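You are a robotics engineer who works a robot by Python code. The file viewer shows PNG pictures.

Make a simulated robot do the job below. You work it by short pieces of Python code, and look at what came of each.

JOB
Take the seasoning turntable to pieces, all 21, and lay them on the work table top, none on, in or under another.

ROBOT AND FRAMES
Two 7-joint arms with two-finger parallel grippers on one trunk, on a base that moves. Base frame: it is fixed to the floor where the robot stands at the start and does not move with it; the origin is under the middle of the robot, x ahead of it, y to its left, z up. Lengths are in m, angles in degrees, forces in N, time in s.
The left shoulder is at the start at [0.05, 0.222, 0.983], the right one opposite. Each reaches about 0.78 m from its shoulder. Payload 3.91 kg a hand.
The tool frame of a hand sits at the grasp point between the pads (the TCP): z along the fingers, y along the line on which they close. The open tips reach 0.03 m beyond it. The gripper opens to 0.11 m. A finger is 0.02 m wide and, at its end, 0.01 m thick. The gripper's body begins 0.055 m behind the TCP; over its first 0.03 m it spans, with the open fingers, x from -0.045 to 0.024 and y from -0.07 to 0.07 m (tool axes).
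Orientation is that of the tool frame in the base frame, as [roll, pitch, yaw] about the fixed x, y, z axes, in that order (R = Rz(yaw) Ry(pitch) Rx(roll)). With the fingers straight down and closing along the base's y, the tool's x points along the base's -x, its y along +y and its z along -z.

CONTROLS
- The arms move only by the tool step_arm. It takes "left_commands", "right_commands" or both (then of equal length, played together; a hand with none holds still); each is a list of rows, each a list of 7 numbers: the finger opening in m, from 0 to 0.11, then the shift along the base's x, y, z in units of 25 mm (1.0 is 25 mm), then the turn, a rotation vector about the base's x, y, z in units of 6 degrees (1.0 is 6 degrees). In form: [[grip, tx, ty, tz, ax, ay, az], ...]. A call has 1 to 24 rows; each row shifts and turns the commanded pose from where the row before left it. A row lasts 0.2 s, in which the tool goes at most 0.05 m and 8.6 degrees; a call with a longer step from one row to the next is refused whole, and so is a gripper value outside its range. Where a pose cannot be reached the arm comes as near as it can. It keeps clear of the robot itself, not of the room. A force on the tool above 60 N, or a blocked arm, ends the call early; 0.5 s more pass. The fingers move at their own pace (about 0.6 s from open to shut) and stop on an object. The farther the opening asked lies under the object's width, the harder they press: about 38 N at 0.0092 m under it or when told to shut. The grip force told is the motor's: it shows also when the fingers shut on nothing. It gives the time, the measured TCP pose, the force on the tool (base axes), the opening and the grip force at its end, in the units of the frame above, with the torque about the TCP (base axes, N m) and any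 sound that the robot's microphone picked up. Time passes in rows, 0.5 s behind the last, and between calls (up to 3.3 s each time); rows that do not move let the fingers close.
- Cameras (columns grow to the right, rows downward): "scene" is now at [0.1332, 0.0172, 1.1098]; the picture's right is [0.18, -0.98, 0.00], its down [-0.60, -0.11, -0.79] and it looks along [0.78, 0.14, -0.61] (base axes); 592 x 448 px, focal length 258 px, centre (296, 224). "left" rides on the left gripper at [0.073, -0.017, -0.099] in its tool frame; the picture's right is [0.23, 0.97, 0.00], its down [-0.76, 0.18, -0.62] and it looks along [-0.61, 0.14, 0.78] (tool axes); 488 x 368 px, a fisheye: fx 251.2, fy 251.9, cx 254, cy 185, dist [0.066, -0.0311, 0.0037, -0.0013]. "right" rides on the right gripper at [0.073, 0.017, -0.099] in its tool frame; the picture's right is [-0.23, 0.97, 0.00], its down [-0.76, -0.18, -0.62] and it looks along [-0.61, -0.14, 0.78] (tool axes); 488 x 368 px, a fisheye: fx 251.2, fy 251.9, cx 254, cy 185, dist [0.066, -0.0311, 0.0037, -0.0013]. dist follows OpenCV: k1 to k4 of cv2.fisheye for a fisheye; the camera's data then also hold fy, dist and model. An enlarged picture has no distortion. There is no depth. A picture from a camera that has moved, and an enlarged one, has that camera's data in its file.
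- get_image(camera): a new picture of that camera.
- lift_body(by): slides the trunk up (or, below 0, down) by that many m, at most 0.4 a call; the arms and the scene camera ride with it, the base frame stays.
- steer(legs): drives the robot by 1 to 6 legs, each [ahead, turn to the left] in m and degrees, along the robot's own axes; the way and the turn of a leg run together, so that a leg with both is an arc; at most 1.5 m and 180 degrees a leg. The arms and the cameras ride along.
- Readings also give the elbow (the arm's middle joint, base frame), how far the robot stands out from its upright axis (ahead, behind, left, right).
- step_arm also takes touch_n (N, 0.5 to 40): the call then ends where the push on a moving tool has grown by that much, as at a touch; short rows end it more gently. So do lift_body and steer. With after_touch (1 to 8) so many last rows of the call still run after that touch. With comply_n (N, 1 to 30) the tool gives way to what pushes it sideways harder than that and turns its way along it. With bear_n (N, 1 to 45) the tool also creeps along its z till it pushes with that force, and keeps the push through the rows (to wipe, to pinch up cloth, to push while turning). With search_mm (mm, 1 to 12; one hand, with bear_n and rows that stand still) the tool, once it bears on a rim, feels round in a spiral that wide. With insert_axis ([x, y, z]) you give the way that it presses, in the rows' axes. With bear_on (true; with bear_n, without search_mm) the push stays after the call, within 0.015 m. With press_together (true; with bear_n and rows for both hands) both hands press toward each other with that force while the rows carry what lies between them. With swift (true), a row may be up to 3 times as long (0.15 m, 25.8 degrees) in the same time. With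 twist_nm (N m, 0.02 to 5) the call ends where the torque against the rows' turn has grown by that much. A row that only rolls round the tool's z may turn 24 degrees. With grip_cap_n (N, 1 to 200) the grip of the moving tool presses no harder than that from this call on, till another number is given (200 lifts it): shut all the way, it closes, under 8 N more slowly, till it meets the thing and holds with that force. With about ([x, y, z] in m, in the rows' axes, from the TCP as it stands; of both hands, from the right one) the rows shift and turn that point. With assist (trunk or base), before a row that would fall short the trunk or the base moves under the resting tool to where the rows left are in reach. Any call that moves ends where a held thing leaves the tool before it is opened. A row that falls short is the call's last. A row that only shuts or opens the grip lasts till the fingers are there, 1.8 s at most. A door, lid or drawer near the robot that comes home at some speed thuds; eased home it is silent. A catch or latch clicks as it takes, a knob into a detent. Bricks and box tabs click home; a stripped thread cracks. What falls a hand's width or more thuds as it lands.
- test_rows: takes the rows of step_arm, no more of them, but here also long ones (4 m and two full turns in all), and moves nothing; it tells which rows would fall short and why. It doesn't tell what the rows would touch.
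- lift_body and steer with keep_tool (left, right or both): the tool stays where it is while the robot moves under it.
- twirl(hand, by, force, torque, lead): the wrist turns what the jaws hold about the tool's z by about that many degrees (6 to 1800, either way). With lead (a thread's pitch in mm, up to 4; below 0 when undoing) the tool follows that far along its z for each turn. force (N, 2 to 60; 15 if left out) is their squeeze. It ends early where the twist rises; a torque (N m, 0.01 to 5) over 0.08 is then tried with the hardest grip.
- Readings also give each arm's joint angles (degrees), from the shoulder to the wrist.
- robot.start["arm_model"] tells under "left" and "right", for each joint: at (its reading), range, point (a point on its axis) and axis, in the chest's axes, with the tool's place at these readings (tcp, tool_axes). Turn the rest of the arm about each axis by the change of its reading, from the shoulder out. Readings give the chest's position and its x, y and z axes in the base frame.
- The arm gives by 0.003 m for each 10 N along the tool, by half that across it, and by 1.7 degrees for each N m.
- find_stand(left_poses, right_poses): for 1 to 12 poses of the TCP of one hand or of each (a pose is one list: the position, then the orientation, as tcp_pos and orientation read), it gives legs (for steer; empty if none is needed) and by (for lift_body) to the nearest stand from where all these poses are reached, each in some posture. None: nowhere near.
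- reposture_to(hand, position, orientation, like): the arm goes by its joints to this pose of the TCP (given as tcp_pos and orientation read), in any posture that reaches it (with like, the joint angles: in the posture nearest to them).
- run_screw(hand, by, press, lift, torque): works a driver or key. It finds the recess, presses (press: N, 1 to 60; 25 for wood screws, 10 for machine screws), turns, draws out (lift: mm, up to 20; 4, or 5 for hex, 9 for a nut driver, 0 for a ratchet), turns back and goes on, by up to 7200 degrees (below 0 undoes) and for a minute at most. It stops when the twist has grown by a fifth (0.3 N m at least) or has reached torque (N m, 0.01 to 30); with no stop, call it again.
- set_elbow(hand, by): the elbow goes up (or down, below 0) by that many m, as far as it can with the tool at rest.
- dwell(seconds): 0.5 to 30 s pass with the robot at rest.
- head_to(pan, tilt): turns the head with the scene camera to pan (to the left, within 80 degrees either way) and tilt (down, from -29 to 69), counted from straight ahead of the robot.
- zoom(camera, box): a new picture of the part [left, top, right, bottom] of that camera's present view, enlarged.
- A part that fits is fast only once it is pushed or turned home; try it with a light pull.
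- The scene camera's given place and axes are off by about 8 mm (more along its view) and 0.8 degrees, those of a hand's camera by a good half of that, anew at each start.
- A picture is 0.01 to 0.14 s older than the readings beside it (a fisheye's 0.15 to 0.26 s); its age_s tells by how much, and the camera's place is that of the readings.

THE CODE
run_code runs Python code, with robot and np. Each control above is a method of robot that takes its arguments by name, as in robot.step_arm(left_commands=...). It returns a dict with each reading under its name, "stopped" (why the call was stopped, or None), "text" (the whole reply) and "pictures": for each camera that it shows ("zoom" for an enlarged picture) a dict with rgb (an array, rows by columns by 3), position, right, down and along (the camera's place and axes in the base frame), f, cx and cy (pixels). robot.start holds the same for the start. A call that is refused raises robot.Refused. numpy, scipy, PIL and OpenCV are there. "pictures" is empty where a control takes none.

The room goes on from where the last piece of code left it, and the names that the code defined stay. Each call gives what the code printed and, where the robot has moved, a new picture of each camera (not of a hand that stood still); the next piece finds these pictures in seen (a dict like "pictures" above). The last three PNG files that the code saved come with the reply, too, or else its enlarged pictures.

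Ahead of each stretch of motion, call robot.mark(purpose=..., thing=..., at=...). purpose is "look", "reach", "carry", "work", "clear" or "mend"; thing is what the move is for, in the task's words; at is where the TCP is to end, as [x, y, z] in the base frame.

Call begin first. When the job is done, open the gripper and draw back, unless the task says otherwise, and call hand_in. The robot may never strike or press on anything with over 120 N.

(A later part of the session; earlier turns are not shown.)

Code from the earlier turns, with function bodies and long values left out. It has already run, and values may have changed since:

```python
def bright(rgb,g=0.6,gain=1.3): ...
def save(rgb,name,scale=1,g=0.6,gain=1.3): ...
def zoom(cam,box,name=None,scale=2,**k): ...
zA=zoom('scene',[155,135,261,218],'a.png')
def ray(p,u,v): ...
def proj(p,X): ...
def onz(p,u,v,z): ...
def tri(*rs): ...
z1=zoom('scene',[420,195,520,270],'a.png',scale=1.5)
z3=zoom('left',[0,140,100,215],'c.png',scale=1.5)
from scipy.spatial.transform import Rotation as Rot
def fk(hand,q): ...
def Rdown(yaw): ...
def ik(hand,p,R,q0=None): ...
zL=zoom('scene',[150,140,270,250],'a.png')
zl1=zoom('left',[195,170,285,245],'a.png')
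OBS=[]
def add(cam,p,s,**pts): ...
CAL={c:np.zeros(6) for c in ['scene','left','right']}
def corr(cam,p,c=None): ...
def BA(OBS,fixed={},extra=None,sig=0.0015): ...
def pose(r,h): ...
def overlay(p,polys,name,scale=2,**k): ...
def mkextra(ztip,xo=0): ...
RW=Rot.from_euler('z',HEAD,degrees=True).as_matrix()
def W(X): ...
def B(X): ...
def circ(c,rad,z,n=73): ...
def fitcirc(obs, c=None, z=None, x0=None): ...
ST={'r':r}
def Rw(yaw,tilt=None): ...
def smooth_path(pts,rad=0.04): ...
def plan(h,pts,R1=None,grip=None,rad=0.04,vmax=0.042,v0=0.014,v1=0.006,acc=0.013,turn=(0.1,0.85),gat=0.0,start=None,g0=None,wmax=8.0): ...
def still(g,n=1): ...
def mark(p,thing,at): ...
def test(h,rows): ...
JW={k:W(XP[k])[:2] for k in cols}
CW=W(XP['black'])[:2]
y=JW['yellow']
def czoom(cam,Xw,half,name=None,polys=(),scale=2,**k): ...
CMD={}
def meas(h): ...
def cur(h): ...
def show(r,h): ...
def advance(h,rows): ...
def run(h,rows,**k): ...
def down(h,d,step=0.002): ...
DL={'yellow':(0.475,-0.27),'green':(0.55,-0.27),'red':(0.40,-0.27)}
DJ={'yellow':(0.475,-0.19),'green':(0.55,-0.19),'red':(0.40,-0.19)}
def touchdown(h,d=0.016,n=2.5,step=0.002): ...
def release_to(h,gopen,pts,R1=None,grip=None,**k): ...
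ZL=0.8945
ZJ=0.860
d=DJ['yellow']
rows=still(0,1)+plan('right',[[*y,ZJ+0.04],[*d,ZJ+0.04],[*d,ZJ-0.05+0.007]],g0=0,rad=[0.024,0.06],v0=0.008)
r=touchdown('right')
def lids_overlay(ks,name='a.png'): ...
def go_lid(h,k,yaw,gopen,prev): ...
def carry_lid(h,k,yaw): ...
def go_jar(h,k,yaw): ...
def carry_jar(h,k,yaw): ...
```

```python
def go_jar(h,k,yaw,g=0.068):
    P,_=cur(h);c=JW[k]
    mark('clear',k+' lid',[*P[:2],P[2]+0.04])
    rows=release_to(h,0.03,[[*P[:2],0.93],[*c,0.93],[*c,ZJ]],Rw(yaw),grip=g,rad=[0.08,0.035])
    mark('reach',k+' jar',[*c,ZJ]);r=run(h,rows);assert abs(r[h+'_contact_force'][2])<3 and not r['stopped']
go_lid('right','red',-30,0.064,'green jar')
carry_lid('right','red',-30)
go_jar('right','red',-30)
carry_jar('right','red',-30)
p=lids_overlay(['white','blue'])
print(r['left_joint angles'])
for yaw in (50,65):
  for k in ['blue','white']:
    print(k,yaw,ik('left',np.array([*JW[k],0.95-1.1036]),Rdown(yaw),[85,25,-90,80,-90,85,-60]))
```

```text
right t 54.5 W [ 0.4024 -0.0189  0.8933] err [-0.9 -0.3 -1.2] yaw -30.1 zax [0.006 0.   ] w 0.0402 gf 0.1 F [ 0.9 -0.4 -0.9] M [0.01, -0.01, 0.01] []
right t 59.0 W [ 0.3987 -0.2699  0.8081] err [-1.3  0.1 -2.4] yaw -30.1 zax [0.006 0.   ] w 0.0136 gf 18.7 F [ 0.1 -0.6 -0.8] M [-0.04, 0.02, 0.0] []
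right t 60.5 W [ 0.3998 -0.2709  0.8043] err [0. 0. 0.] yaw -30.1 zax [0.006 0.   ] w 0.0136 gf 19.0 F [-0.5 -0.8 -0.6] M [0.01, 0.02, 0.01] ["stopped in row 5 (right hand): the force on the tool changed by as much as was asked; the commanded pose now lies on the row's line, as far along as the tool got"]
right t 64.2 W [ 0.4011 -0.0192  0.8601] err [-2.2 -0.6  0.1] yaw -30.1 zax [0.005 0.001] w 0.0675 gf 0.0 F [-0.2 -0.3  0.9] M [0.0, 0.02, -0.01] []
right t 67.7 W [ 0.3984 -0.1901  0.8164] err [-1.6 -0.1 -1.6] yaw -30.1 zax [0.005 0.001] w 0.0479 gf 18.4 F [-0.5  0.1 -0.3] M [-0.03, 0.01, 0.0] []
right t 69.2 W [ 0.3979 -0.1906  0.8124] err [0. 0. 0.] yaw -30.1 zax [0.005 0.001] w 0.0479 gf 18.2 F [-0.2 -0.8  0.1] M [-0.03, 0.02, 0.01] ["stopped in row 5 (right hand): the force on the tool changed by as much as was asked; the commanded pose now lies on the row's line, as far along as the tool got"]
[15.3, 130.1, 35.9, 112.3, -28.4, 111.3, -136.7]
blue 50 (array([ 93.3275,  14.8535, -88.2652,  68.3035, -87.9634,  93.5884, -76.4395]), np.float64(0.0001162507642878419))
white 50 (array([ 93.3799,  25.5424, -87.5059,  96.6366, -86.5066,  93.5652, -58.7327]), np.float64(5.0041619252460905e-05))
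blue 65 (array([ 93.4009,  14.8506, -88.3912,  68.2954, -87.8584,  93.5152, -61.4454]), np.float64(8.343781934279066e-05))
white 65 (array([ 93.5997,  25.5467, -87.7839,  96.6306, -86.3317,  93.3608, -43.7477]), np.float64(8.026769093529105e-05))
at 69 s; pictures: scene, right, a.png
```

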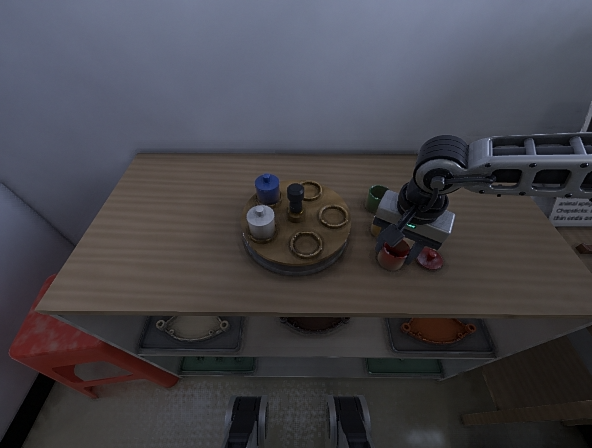

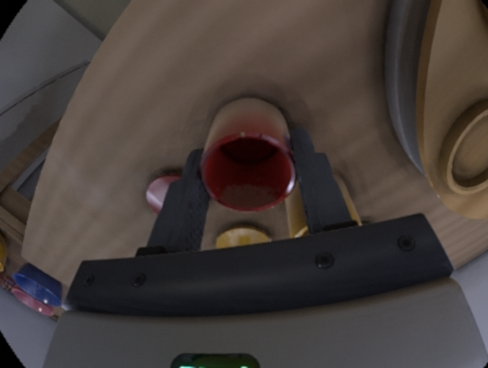

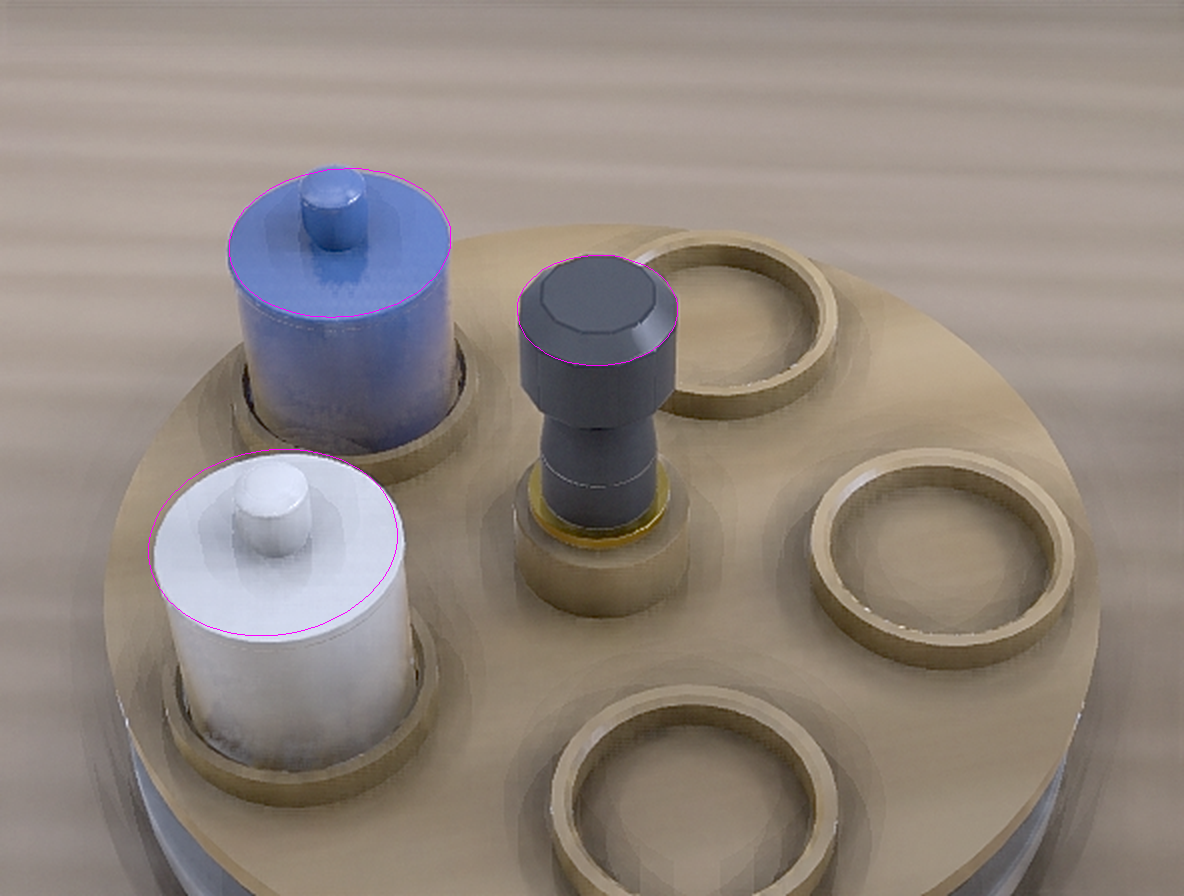

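```python
mark('clear','red jar',[0.40,-0.21,0.93])
r=run('right',release_to('right',0.064,[[0.40,-0.19,0.89],[0.40,-0.21,0.93]],rad=0.03))
JW['white']=JW['white']+[-0.001,-0.001]
b=JW['blue']
rows=plan('left',[[*b,1.0],[*b,0.93]],Rw(60),grip=0.04,rad=0.06);print(len(rows));test('left',rows)
q0=np.array(r['left_joint angles']);q1,e=ik('left',np.array([b[0]-0.02,b[1]+0.03,0.99-1.1036]),Rdown(60),[85,25,-90,80,-90,85,-60]);print(q1,e)
for t in np.linspace(0,1,9):
    P,R,pts=fk('left',q0+(q1-q0)*t);print(np.round(P+[0,0,1.1036],3),np.round(R[:,2],2),np.round(pts[3]+[0,0,1.1036],3))
```

```text
right t 71.5 W [ 0.3993 -0.2096  0.9297] err [-0.7  0.4 -0.3] yaw -30.1 zax [0.005 0.001] w 0.064 gf 0.0 F [ 0.5 -0.5 -0.8] M [0.01, 0.01, -0.01] []
16
left hand would fall short: row 9, 10, 11, 12, 13 (row 9: joint 1, 2 at its end (1 is at the shoulder); short by 0.016 m and 2.0 degrees; another posture of the arm reaches the last pose; with assist the robot looks for a place from which the rows are in reach)
[ 97.0556  21.7416 -86.244   76.8028 -85.0283  97.6716 -64.3918] 4.9674562926667193e-05
[0.21  0.27  1.228] [-0. -0. -1.] [0.013 0.444 1.299]
[0.238 0.331 1.215] [ 0.1  -0.25 -0.96] [0.007 0.486 1.235]
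[0.276 0.373 1.178] [ 0.14 -0.44 -0.89] [0.027 0.512 1.169]
[0.325 0.381 1.128] [ 0.12 -0.58 -0.81] [0.069 0.52  1.112]
[0.381 0.351 1.079] [ 0.05 -0.64 -0.77] [0.128 0.508 1.073]
[0.431 0.29  1.04 ] [-0.05 -0.62 -0.78] [0.194 0.479 1.057]
[0.467 0.214 1.013] [-0.13 -0.5  -0.85] [0.256 0.435 1.066]
[0.49  0.142 0.996] [-0.13 -0.29 -0.95] [0.304 0.378 1.096]
[0.509 0.09  0.99 ] [ 0. -0. -1.] [0.332 0.314 1.14 ]
at 71 s; pictures: scene, right
```

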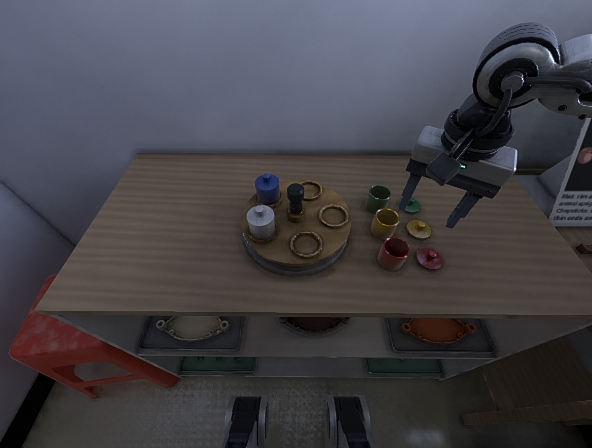

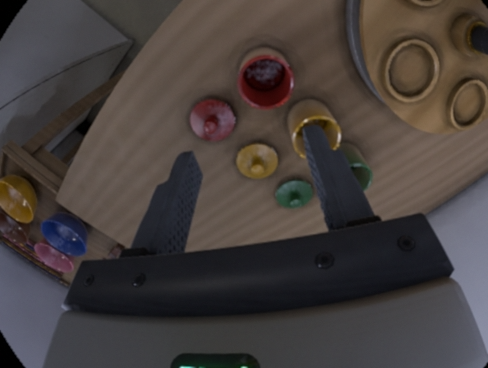

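```python
DL.update(blue=(0.56,0.19),white=(0.38,0.27));DJ.update(blue=(0.485,0.19),white=(0.41,0.19))
mark('reach','blue lid',[*b,ZL])
r=robot.reposture_to(hand='left',position=[float(x) for x in B([b[0]-0.02,b[1]+0.03,0.99])],orientation=[float(x) for x in Rot.from_matrix(RW@Rw(55)).as_euler('xyz',degrees=True)],like=[97,22,-86,77,-85,98,-69])
ST['r']=r;CMD.pop('left',None);show(r,'left');print(r['left_joint angles'])
p=czoom('left',[*b,0.86],60,'a.png',[circ(JW[k],.0254,.858) for k in ('blue','white')]+[circ(b,.0076,.875),circ(CW,.0166,.884)])
```

```text
left t 75.7 W [0.5088 0.0899 0.9904] err [0. 0. 0.] yaw 55.2 zax [-0.003  0.004] w 0.1099 gf 0.0 F [-0.1  0.   0.9] M [0.01, -0.01, -0.01] []
[96.7, 21.4, -85.7, 76.3, -85.5, 98.4, -69.4]
at 76 s; pictures: scene, left, a.png
```

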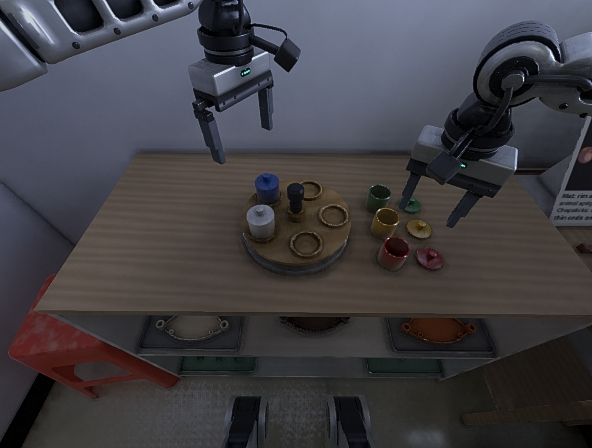

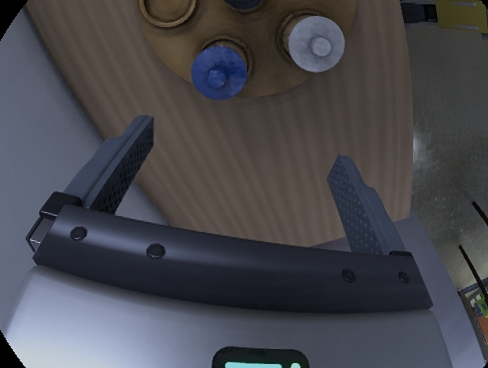

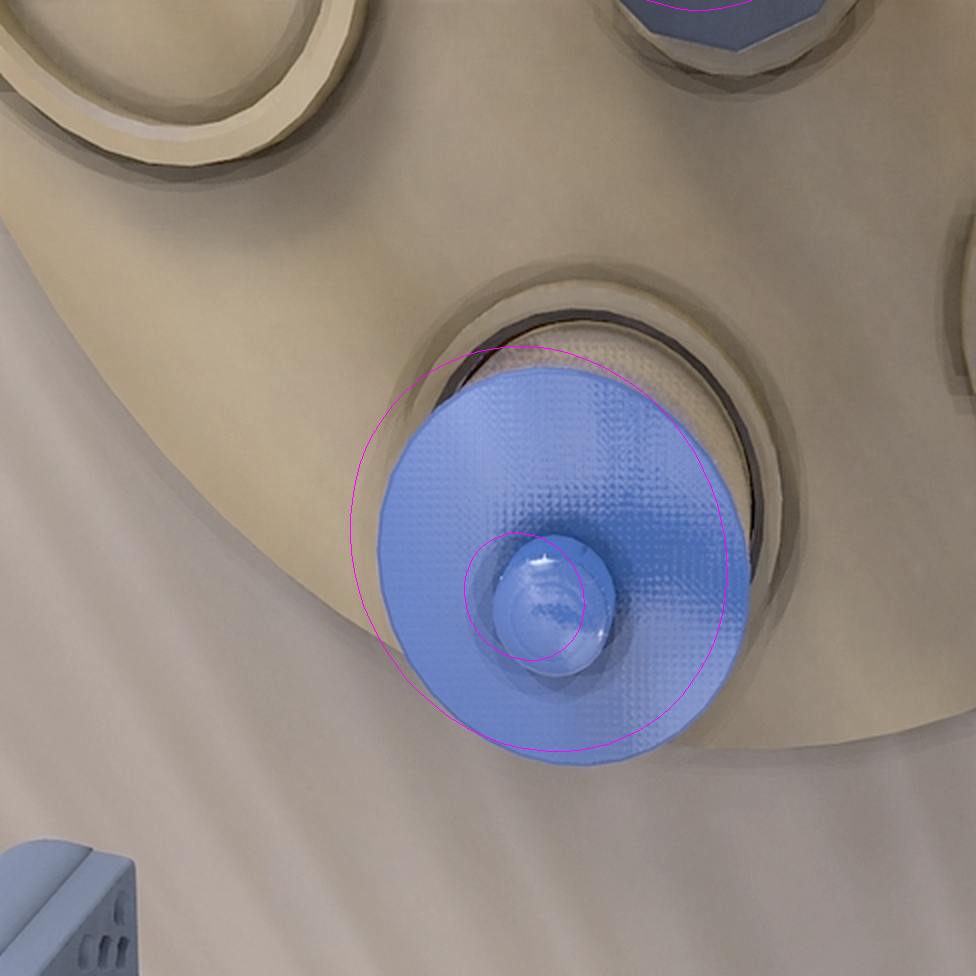

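```python
def fingers(h,r=None):
    r=ST['r'] if r is None else r
    T,R=pose(r,h);w=r[h+'_gripper_width']/2
    return [W(np.array([[-.01,s_*w,0],[-.01,s_*w,.03],[.01,s_*w,.03],[.01,s_*w,0]])@R.T+T) for s_ in (1,-1)]
pa=czoom('scene',meas('left')[0]-[0,0,0.03],55,'a.png',fingers('left'))
pb=czoom('scene',meas('right')[0]-[0,0,0.03],55,'b.png',fingers('right'))
pc=czoom('left',[0.48,0.07,0.86],100,'c.png',[circ(JW[k],.0254,.858) for k in ('blue','white')]+[circ(b,.0076,.875),circ(CW,.0166,.884)]+fingers('left'))
```

```text
at 76 s; pictures: a.png, b.png, c.png
```

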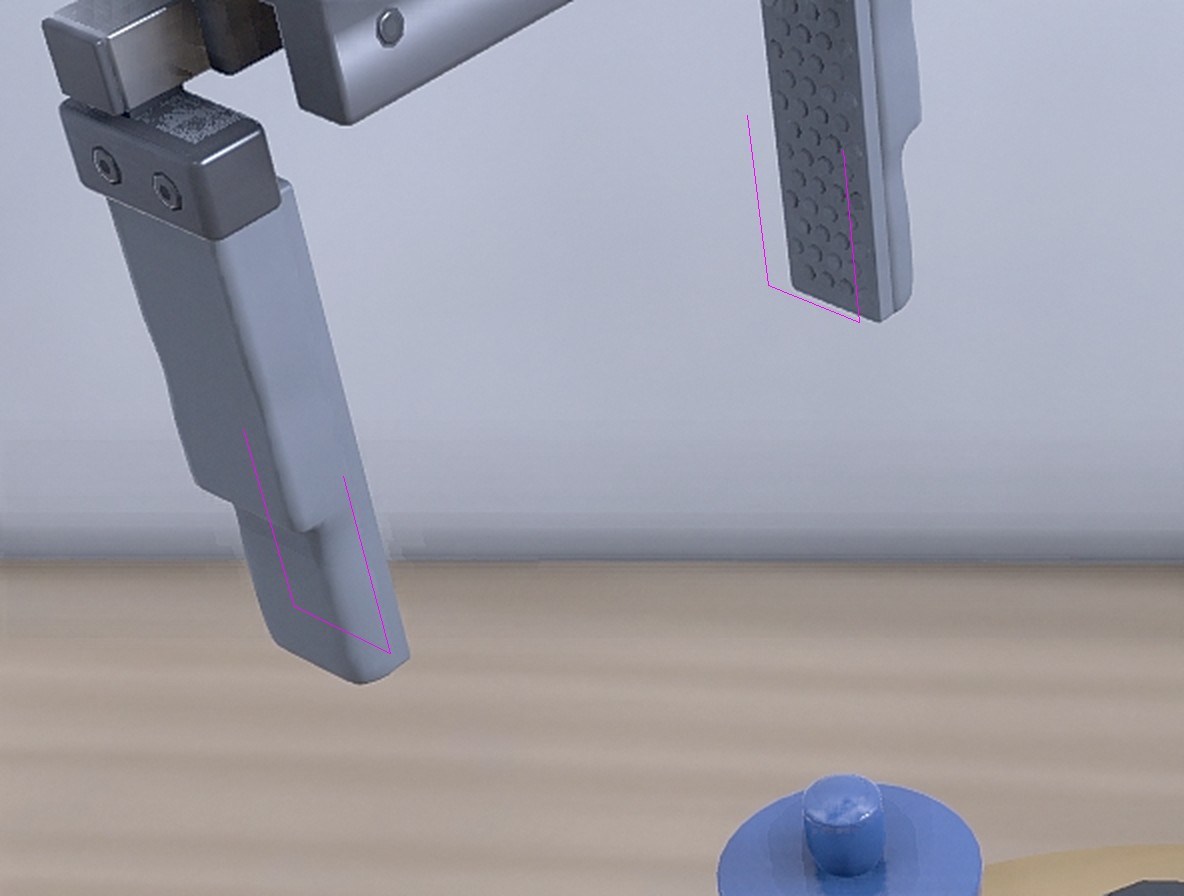

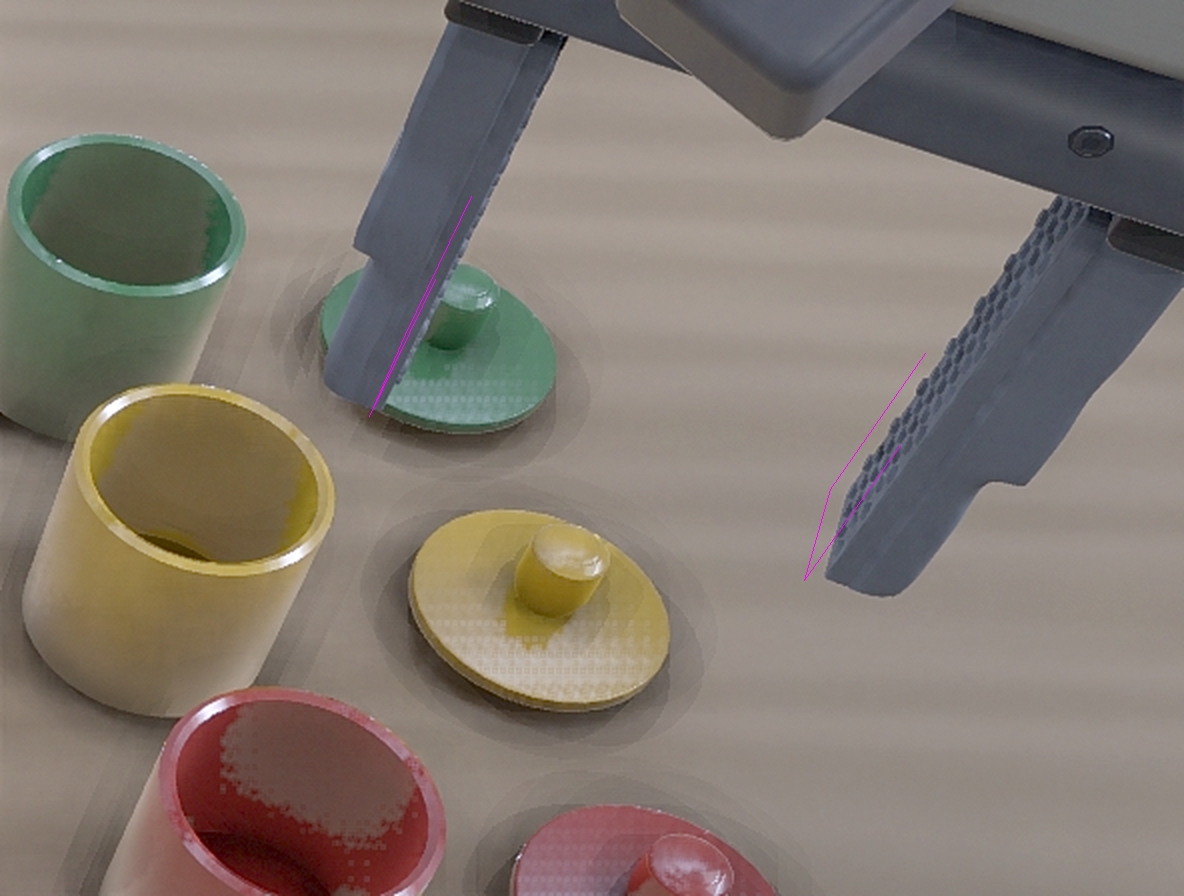

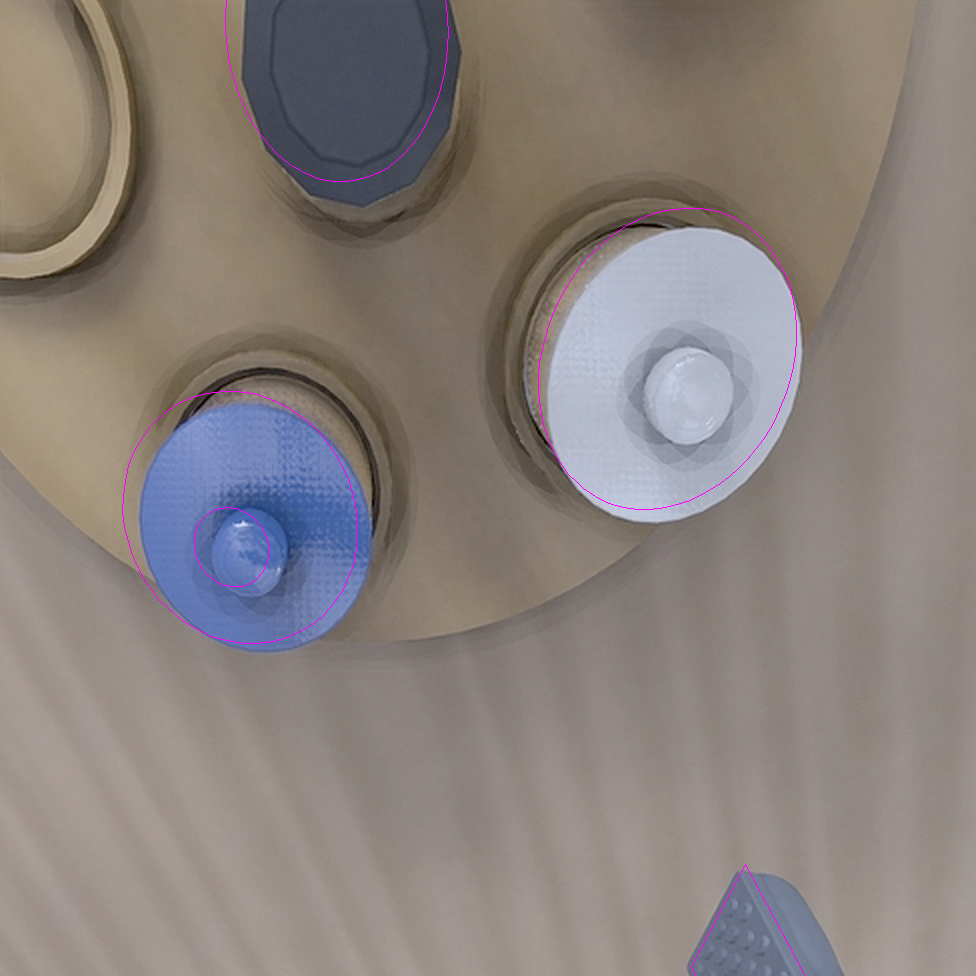

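```python
def uncorr(cam,p):
    c=CAL[cam];M2=np.stack([p['right'],p['down'],p['along']],1);M=M2@Rot.from_rotvec(c[3:]).as_matrix().T
    q=dict(p);q['position']=p['position']-M@c[:3];q['right'],q['down'],q['along']=M.T;return q
FIX={}
def addtips(h,p,uvs,tag):
    T,R=pose(ST['r'],h);w=ST['r'][h+'_gripper_width']/2
    cand=[R@np.array([x-0.001,s_*w,0.029])+T for x in(-.0095,.0095) for s_ in(1,-1)]
    for i,(uv,nom) in enumerate(uvs):
        j=np.argmin([np.linalg.norm((proj(p,c)[0]+.5)*2-nom) for c in cand]);FIX[tag+str(i)]=cand[j]
        add('scene',uncorr('scene',p),2,**{tag+str(i):uv})
addtips('left',pa,[((793,289),(769,286)),((882,322),(860,322)),((410,657),(390,653))],'lt')
addtips('right',pb,[((385,407),(371,415)),((826,575),(806,580))],'rt')
add('left',uncorr('left',pc),2,blue2=(249,558),white2=(690,399),black=(350,58))
ps=lids_overlay([],'a.png')
pr=czoom('right',[*CW,0.85],60,'b.png')
```

```text
at 76 s; pictures: a.png, b.png
```

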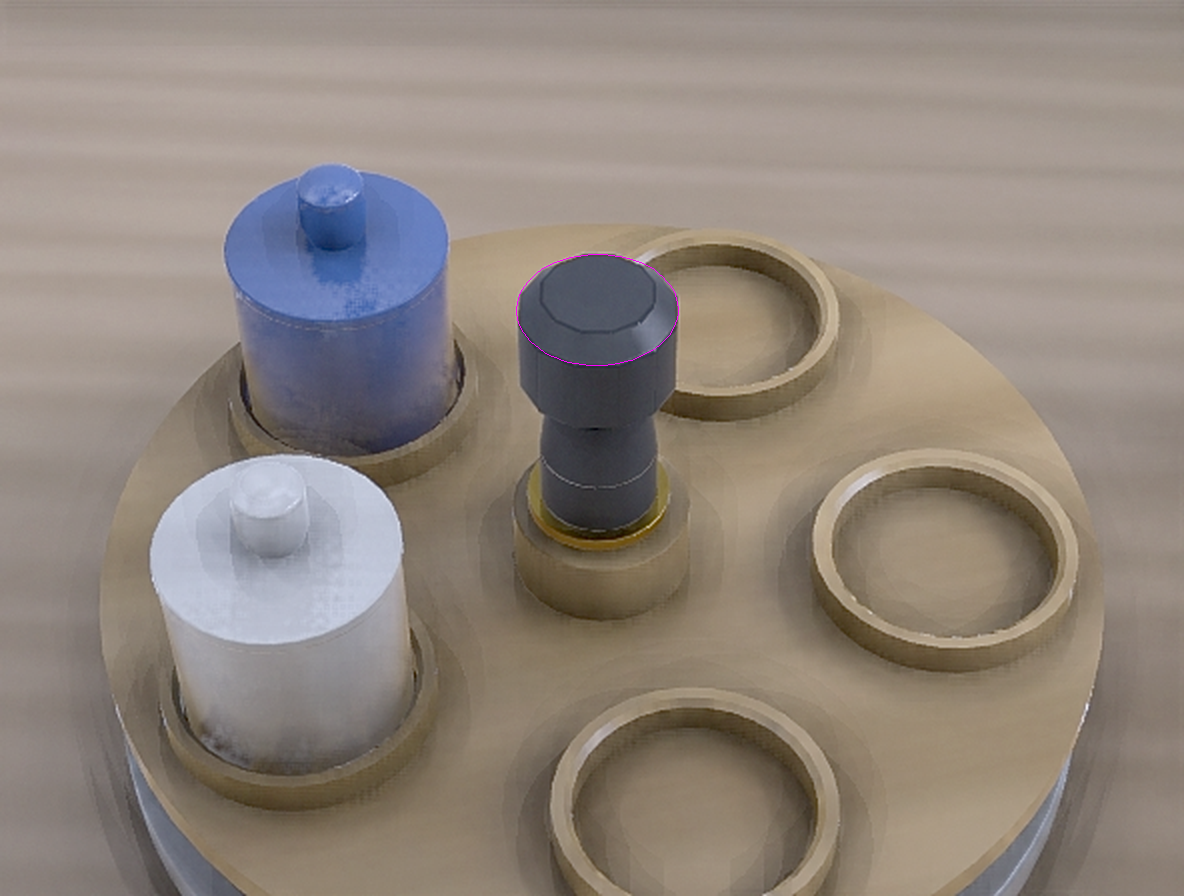

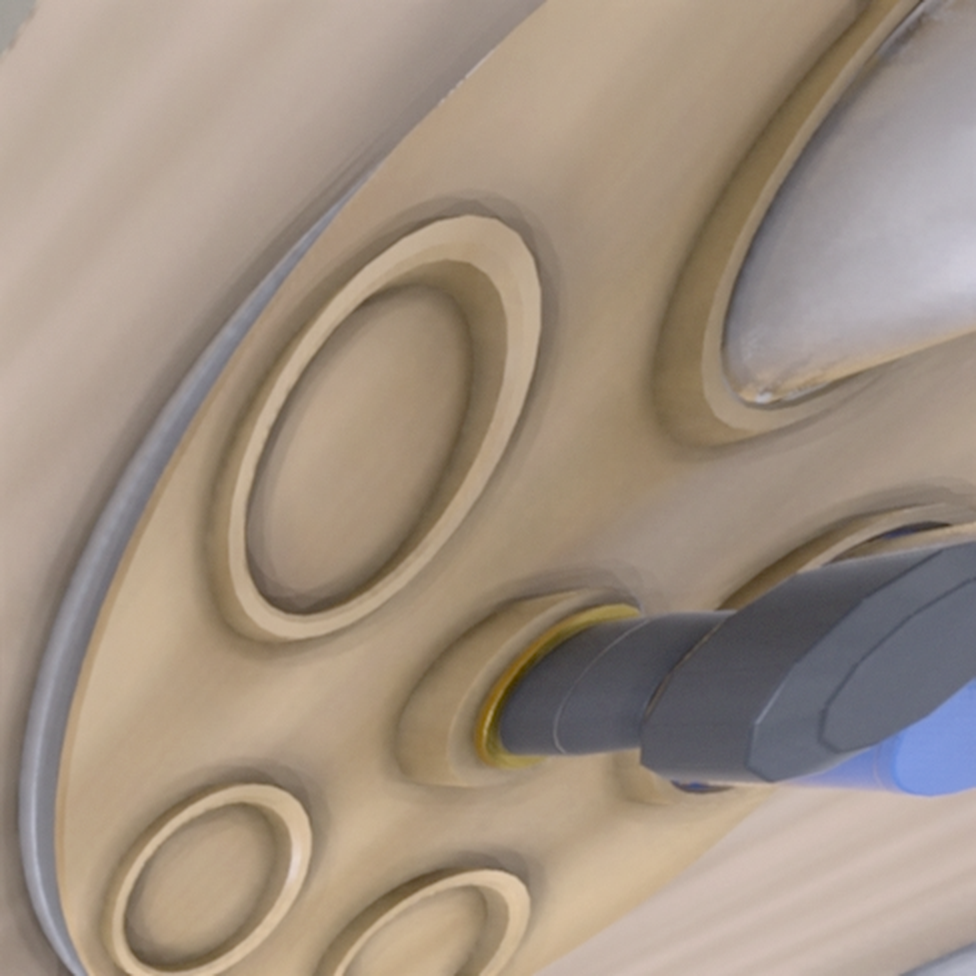

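```python
add('scene',uncorr('scene',ps),2,blue2=(330,184),white2=(268,488),black=(598,293))
def mk2(ztip,xo):
    e=mkextra(ztip,xo)
    return lambda X,C: e(X,C)+[(X[k][2]-X['red'][2])/0.0004 for k in ['blue2','white2']]
old=[id(q) for q in (zA,zL,zl1,z1,z3)]
for sub in (OBS,[o for o in OBS if id(o[1]) not in old]):
    C,XP2,s,sd=BA(sub,fixed=FIX,extra=mk2(0.029,-0.001))
    print('cost',round(s.cost*2,1),len(s.fun))
    for c in C: print('  ',c,np.round(C[c][:3]*1000,1),np.round(np.degrees(C[c][3:]),2))
    for k in ['black','blue2','white2','yellow','FL']: print('  ',k,W(XP2[k]),sd[k])
```

```text
cost 91.0 246
   scene [ 0.1 -1.6 -6.2] [-0.75 -0.32 -0.07]
   left [ 3.6 -0.9  1.7] [-0.32  0.38 -0.06]
   right [ 3.3 -2.2  1.4] [-0.25 -0.08  0.06]
   black [0.478  0.0032 0.8887] [0.0006 0.0005 0.0008]
   blue2 [0.5266 0.0626 0.8755] [0.0006 0.0006 0.0008]
   white2 [0.4367 0.0681 0.8754] [0.0006 0.0006 0.0008]
   yellow [ 0.4725 -0.0741  0.8753] [0.0008 0.0005 0.0008]
   FL [0.2942 0.4766 0.7587] [0.001  0.0017 0.0016]
cost 75.9 195
   scene [ 2.2 -0.6 -7.6] [-0.65 -0.56 -0.13]
   left [ 3.6 -0.7  2. ] [-0.23  0.36 -0.14]
   right [ 3.  -2.5  2.4] [-0.31  0.02  0.07]
   black [0.4783 0.0032 0.8884] [0.0006 0.0005 0.0009]
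   blue2 [0.5268 0.0628 0.8753] [0.0007 0.0006 0.0009]
   white2 [0.4369 0.0681 0.8752] [0.0006 0.0006 0.0009]
   yellow [ 0.4729 -0.0743  0.8752] [0.0009 0.0006 0.0009]
   FL [0.2918 0.4744 0.7626] [0.0014 0.0024 0.0031]
at 76 s; pictures: none, as the robot has not moved
```

```python
C,XP2,s,sd=BA(OBS,fixed=FIX,extra=mk2(0.029,-0.001));CAL.update(C)
JW['blue']=W(XP2['blue2'])[:2];JW['white']=W(XP2['white2'])[:2];CW=W(XP2['black'])[:2];ZT=0.759
b=JW['blue']
r=run('left',plan('left',[[*b,0.96],[*b,ZL]],Rw(50),grip=0.04,rad=0.03))
assert abs(r['left_contact_force'][2])<3
carry_lid('left','blue',40)
go_jar('left','blue',50)
carry_jar('left','blue',35)
p=lids_overlay(['white'])
```

```text
left t 77.2 W [0.5263 0.0622 0.8928] err [-0.3 -0.4 -1.7] yaw 49.8 zax [-0.002 -0.008] w 0.0399 gf 0.0 F [-0.4 -0.9  0.3] M [0.03, 0.01, -0.01] []
left t 81.3 W [0.5591 0.1909 0.8095] err [-0.9  0.9 -1. ] yaw 39.8 zax [ 0.006 -0.007] w 0.0135 gf 18.8 F [-0.7  0.9  0. ] M [-0.01, -0.01, -0.01] []
left t 83.0 W [0.5599 0.1905 0.8027] err [0. 0. 0.] yaw 39.8 zax [ 0.006 -0.007] w 0.0135 gf 18.5 F [-0.9 -0.6  0.7] M [0.0, -0.01, 0.01] ["stopped in row 6 (left hand): the force on the tool changed by as much as was asked; the commanded pose now lies on the row's line, as far along as the tool got"]
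left t 86.0 W [0.5268 0.0618 0.8606] err [ 0.2 -0.8  0.6] yaw 49.6 zax [ 0.    -0.002] w 0.0676 gf 0.0 F [0.1 0.3 0.3] M [-0.01, 0.01, 0.0] []
left t 89.5 W [0.4858 0.1893 0.8173] err [ 0.8 -0.7 -0.7] yaw 35.0 zax [ 0. -0.] w 0.0492 gf 18.6 F [ 0.4 -0.1 -0.7] M [0.03, -0.04, 0.02] []
left t 91.0 W [0.4857 0.1901 0.8125] err [0. 0. 0.] yaw 35.0 zax [ 0. -0.] w 0.0492 gf 18.9 F [-0.1  0.7  0. ] M [0.0, -0.01, 0.03] ["stopped in row 5 (left hand): the force on the tool changed by as much as was asked; the commanded pose now lies on the row's line, as far along as the tool got"]
at 91 s; pictures: scene, left, a.png
```

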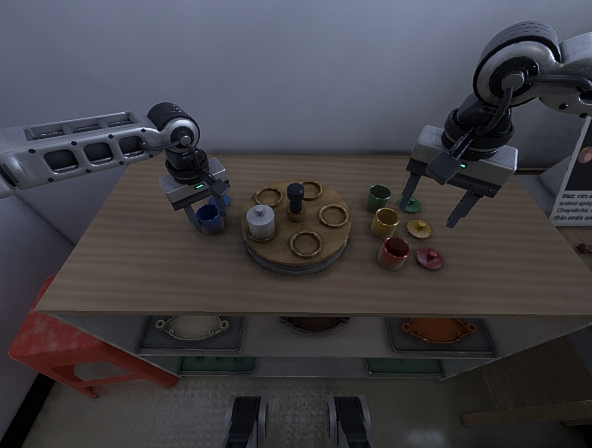

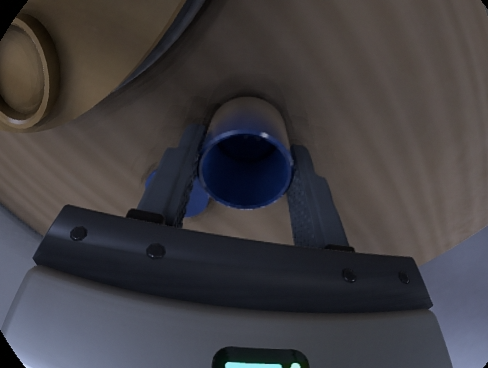

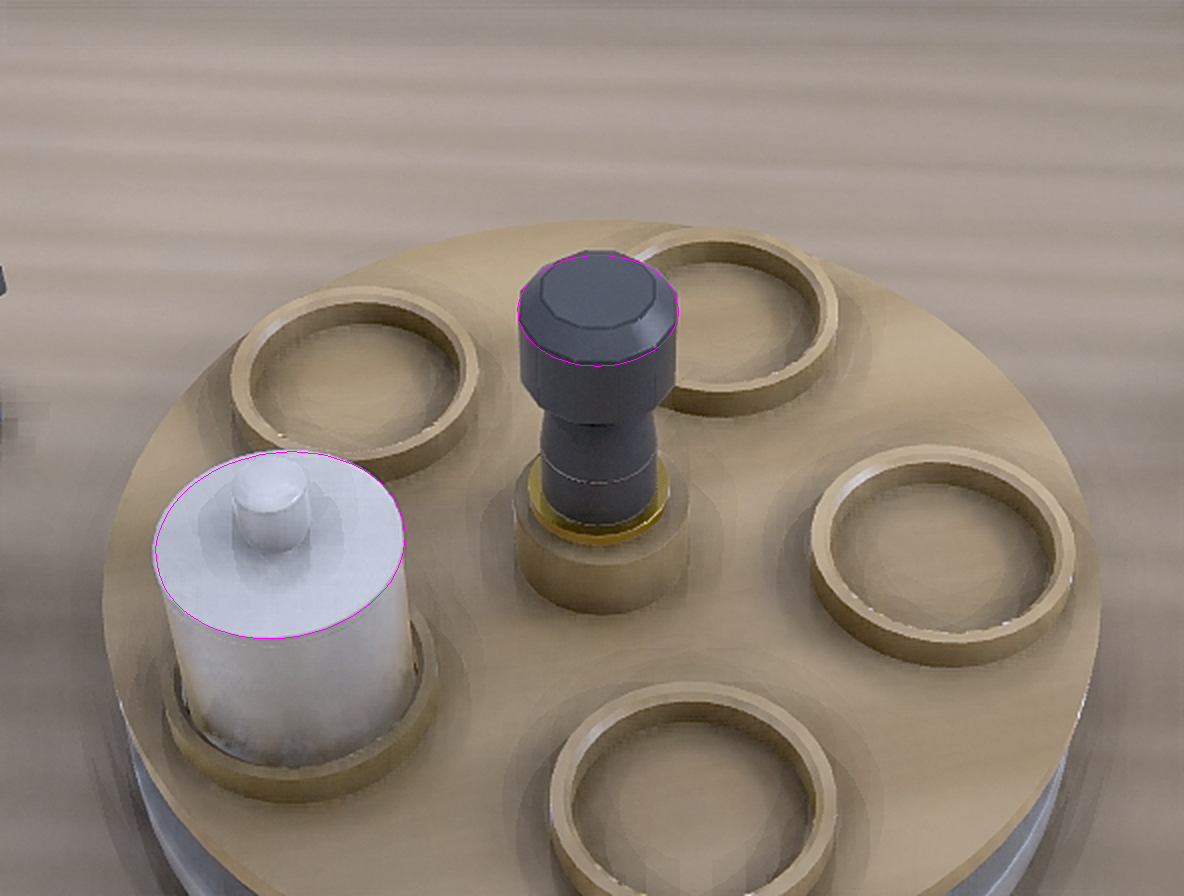

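```python
DL['white']=(0.385,0.275)
go_lid('left','white',20,0.064,'blue jar')
carry_lid('left','white',15)
go_jar('left','white',-3)
carry_jar('left','white',5)
p=czoom('scene',[*CW,0.85],30,'a.png',[circ(CW,.0166,.884),circ(CW,.016,.8285),circ(CW,.02,.8245)])
```

```text
left t 94.0 W [0.4377 0.0681 0.8944] err [ 1.   0.  -0.1] yaw 19.7 zax [ 0.001 -0.003] w 0.0403 gf 0.1 F [0.2 0.  0.4] M [-0.01, 0.01, -0.02] []
left t 98.1 W [0.3852 0.2741 0.8111] err [ 0.2 -0.9  0.6] yaw 14.8 zax [-0.002 -0.006] w 0.0136 gf 18.5 F [-0.1 -0.1 -0.4] M [0.02, -0.01, 0.01] []
left t 99.8 W [0.3849 0.2757 0.8039] err [0. 0. 0.] yaw 14.8 zax [-0.002 -0.006] w 0.0136 gf 18.9 F [ 0.2  0.  -0.2] M [0.02, -0.06, -0.02] ["stopped in row 6 (left hand): the force on the tool changed by as much as was asked; the commanded pose now lies on the row's line, as far along as the tool got"]
left t 103.3 W [0.4385 0.068  0.8588] err [ 1.8 -0.1 -1.2] yaw -3.0 zax [-0.005  0.   ] w 0.0677 gf 0.1 F [ 0.1  0.8 -1.1] M [0.0, 0.0, -0.02] []
left t 106.5 W [0.4123 0.1904 0.8171] err [ 2.3  0.4 -0.9] yaw 4.6 zax [-0.002 -0.   ] w 0.0483 gf 18.1 F [-0.   0.4 -0.2] M [0.03, 0.01, 0.02] []
left t 107.9 W [0.4104 0.188  0.8118] err [0. 0. 0.] yaw 4.6 zax [-0.002 -0.   ] w 0.0483 gf 18.6 F [-0.6 -0.3  1.2] M [-0.04, 0.03, -0.03] ["stopped in row 4 (left hand): the force on the tool changed by as much as was asked; the commanded pose now lies on the row's line, as far along as the tool got"]
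at 108 s; pictures: scene, left, a.png
```

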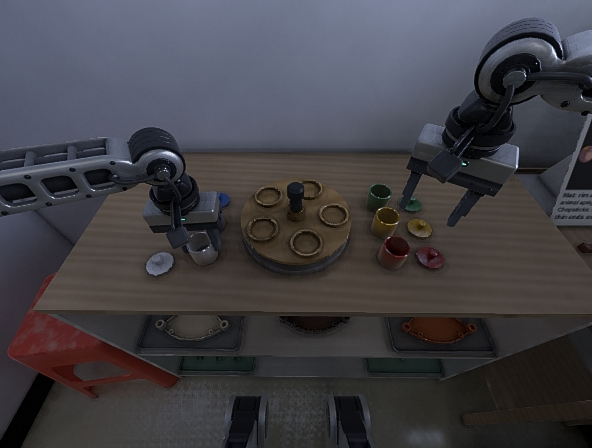

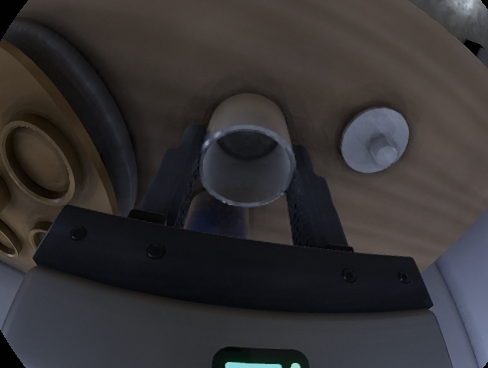

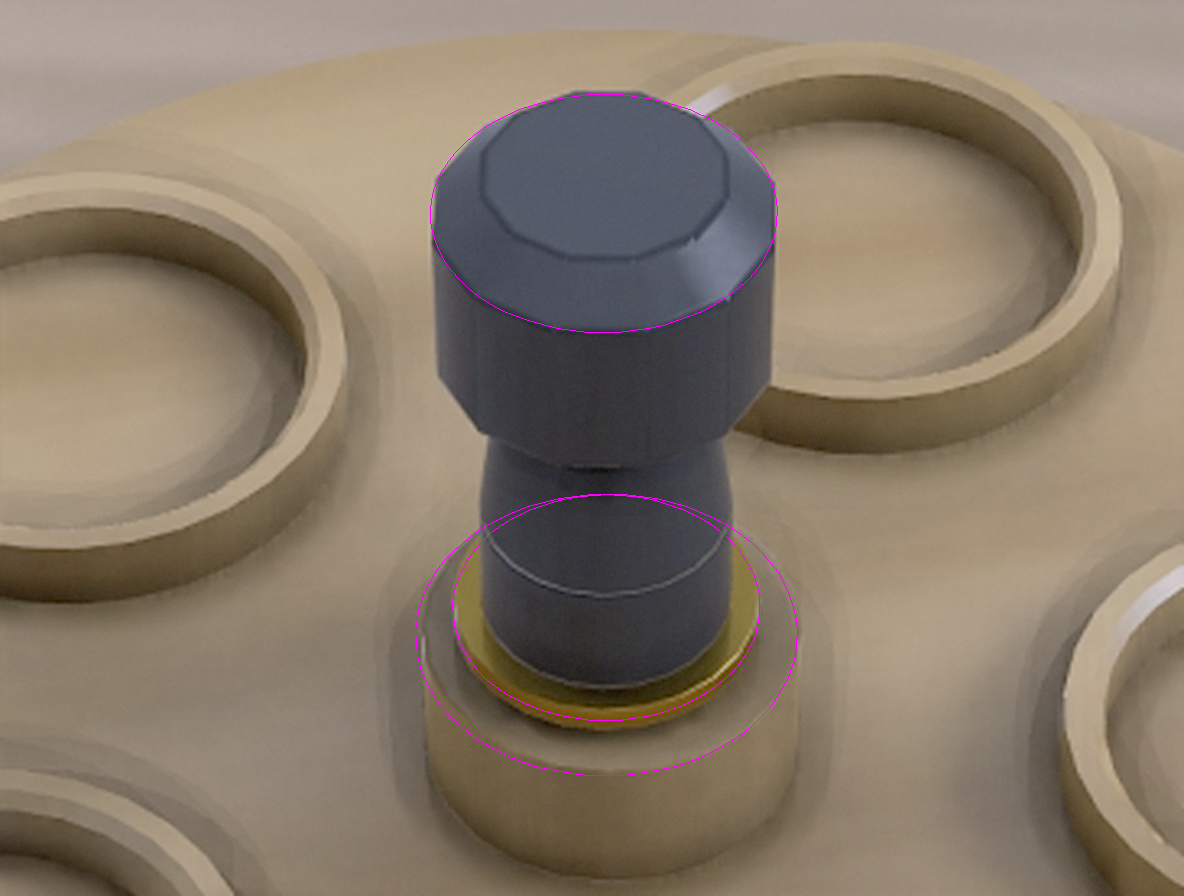

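```python
P,_=cur('left');ZK=0.886
mark('clear','white jar',[*P[:2],0.86])
rows=release_to('left',0.064,[[*P[:2],0.95],[*CW,0.95],[*CW,ZK]],Rw(0),grip=0.055,rad=[0.08,0.03],gat=0.35)
mark('reach','centre knob',[*CW,ZK])
r=run('left',rows)
p=czoom('left',[*CW,0.86],75,'a.png',[circ(CW,.0166,.884),circ(CW,.016,.8295),circ(CW,.02,.8245)]+fingers('left'))
```

```text
left t 111.4 W [0.478  0.0031 0.886 ] err [ 0.  -0.2  0. ] yaw -0.1 zax [ 0.002 -0.007] w 0.0554 gf 0.0 F [0.3 0.4 0.1] M [0.01, 0.0, 0.02] []
at 111 s; pictures: scene, left, a.png
```

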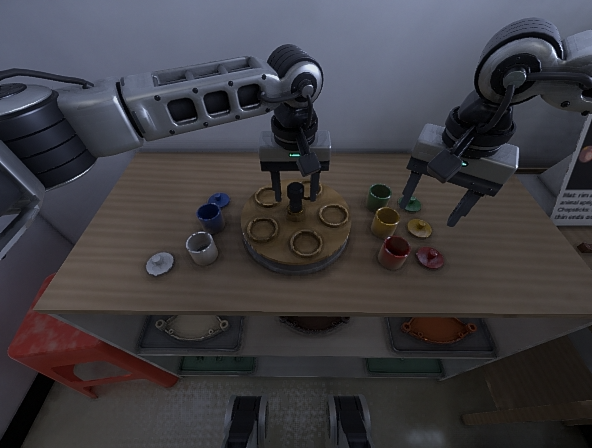

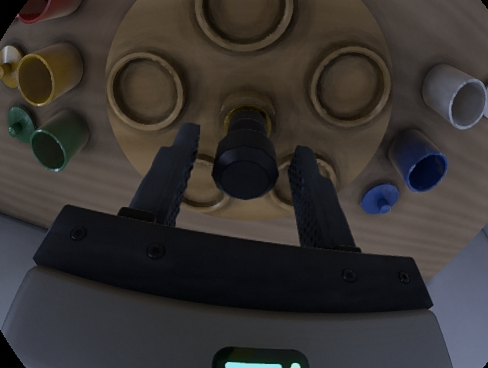

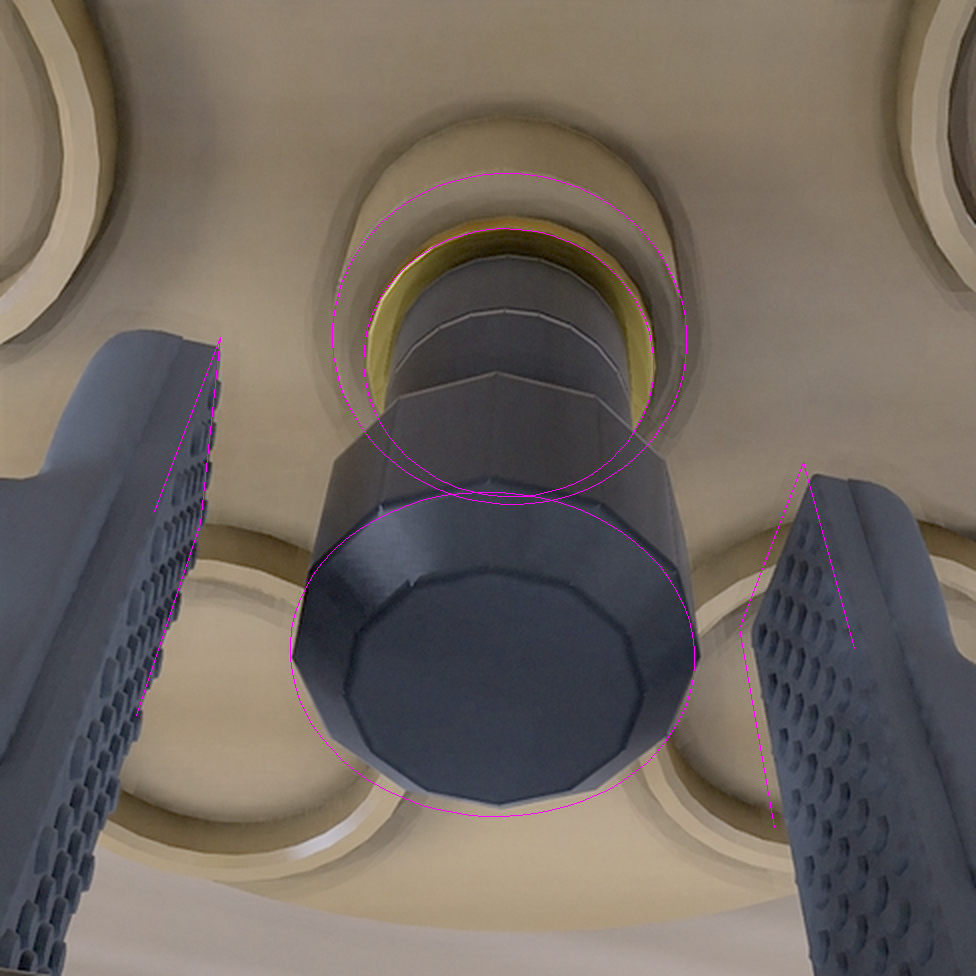

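```python
mark('work','centre knob',[*CW,ZK+0.008])
r=run('left',still(0,1),grip_cap_n=35)
r=run('left',[[0,0,0,0.001/0.025,0,0,0]]*6,touch_n=8)
p=czoom('scene',[*CW,0.81],62,'a.png',[circ(CW,.016,.8295),circ(CW,.02,.8245),circ(CW,.1135,.8085)])
p=czoom('left',[*CW,0.84],50,'b.png',[circ(CW,.016,.8295),circ(CW,.02,.8245)])
```

```text
left t 112.4 W [0.4783 0.0027 0.8861] err [ 0.3 -0.6  0.1] yaw -0.1 zax [ 0.003 -0.009] w 0.0319 gf 38.2 F [ 0.4 -1.  -0.1] M [0.01, -0.08, -0.01] []
left t 113.9 W [0.4783 0.0027 0.8861] err [0. 0. 0.] yaw -0.1 zax [ 0.003 -0.009] w 0.0319 gf 37.6 F [-0.9  1.1  0.7] M [-0.03, 0.06, -0.02] ["stopped in row 5 (left hand): the force on the tool changed by as much as was asked; the commanded pose now lies on the row's line, as far along as the tool got"]
at 114 s; pictures: scene, left, a.png, b.png
```

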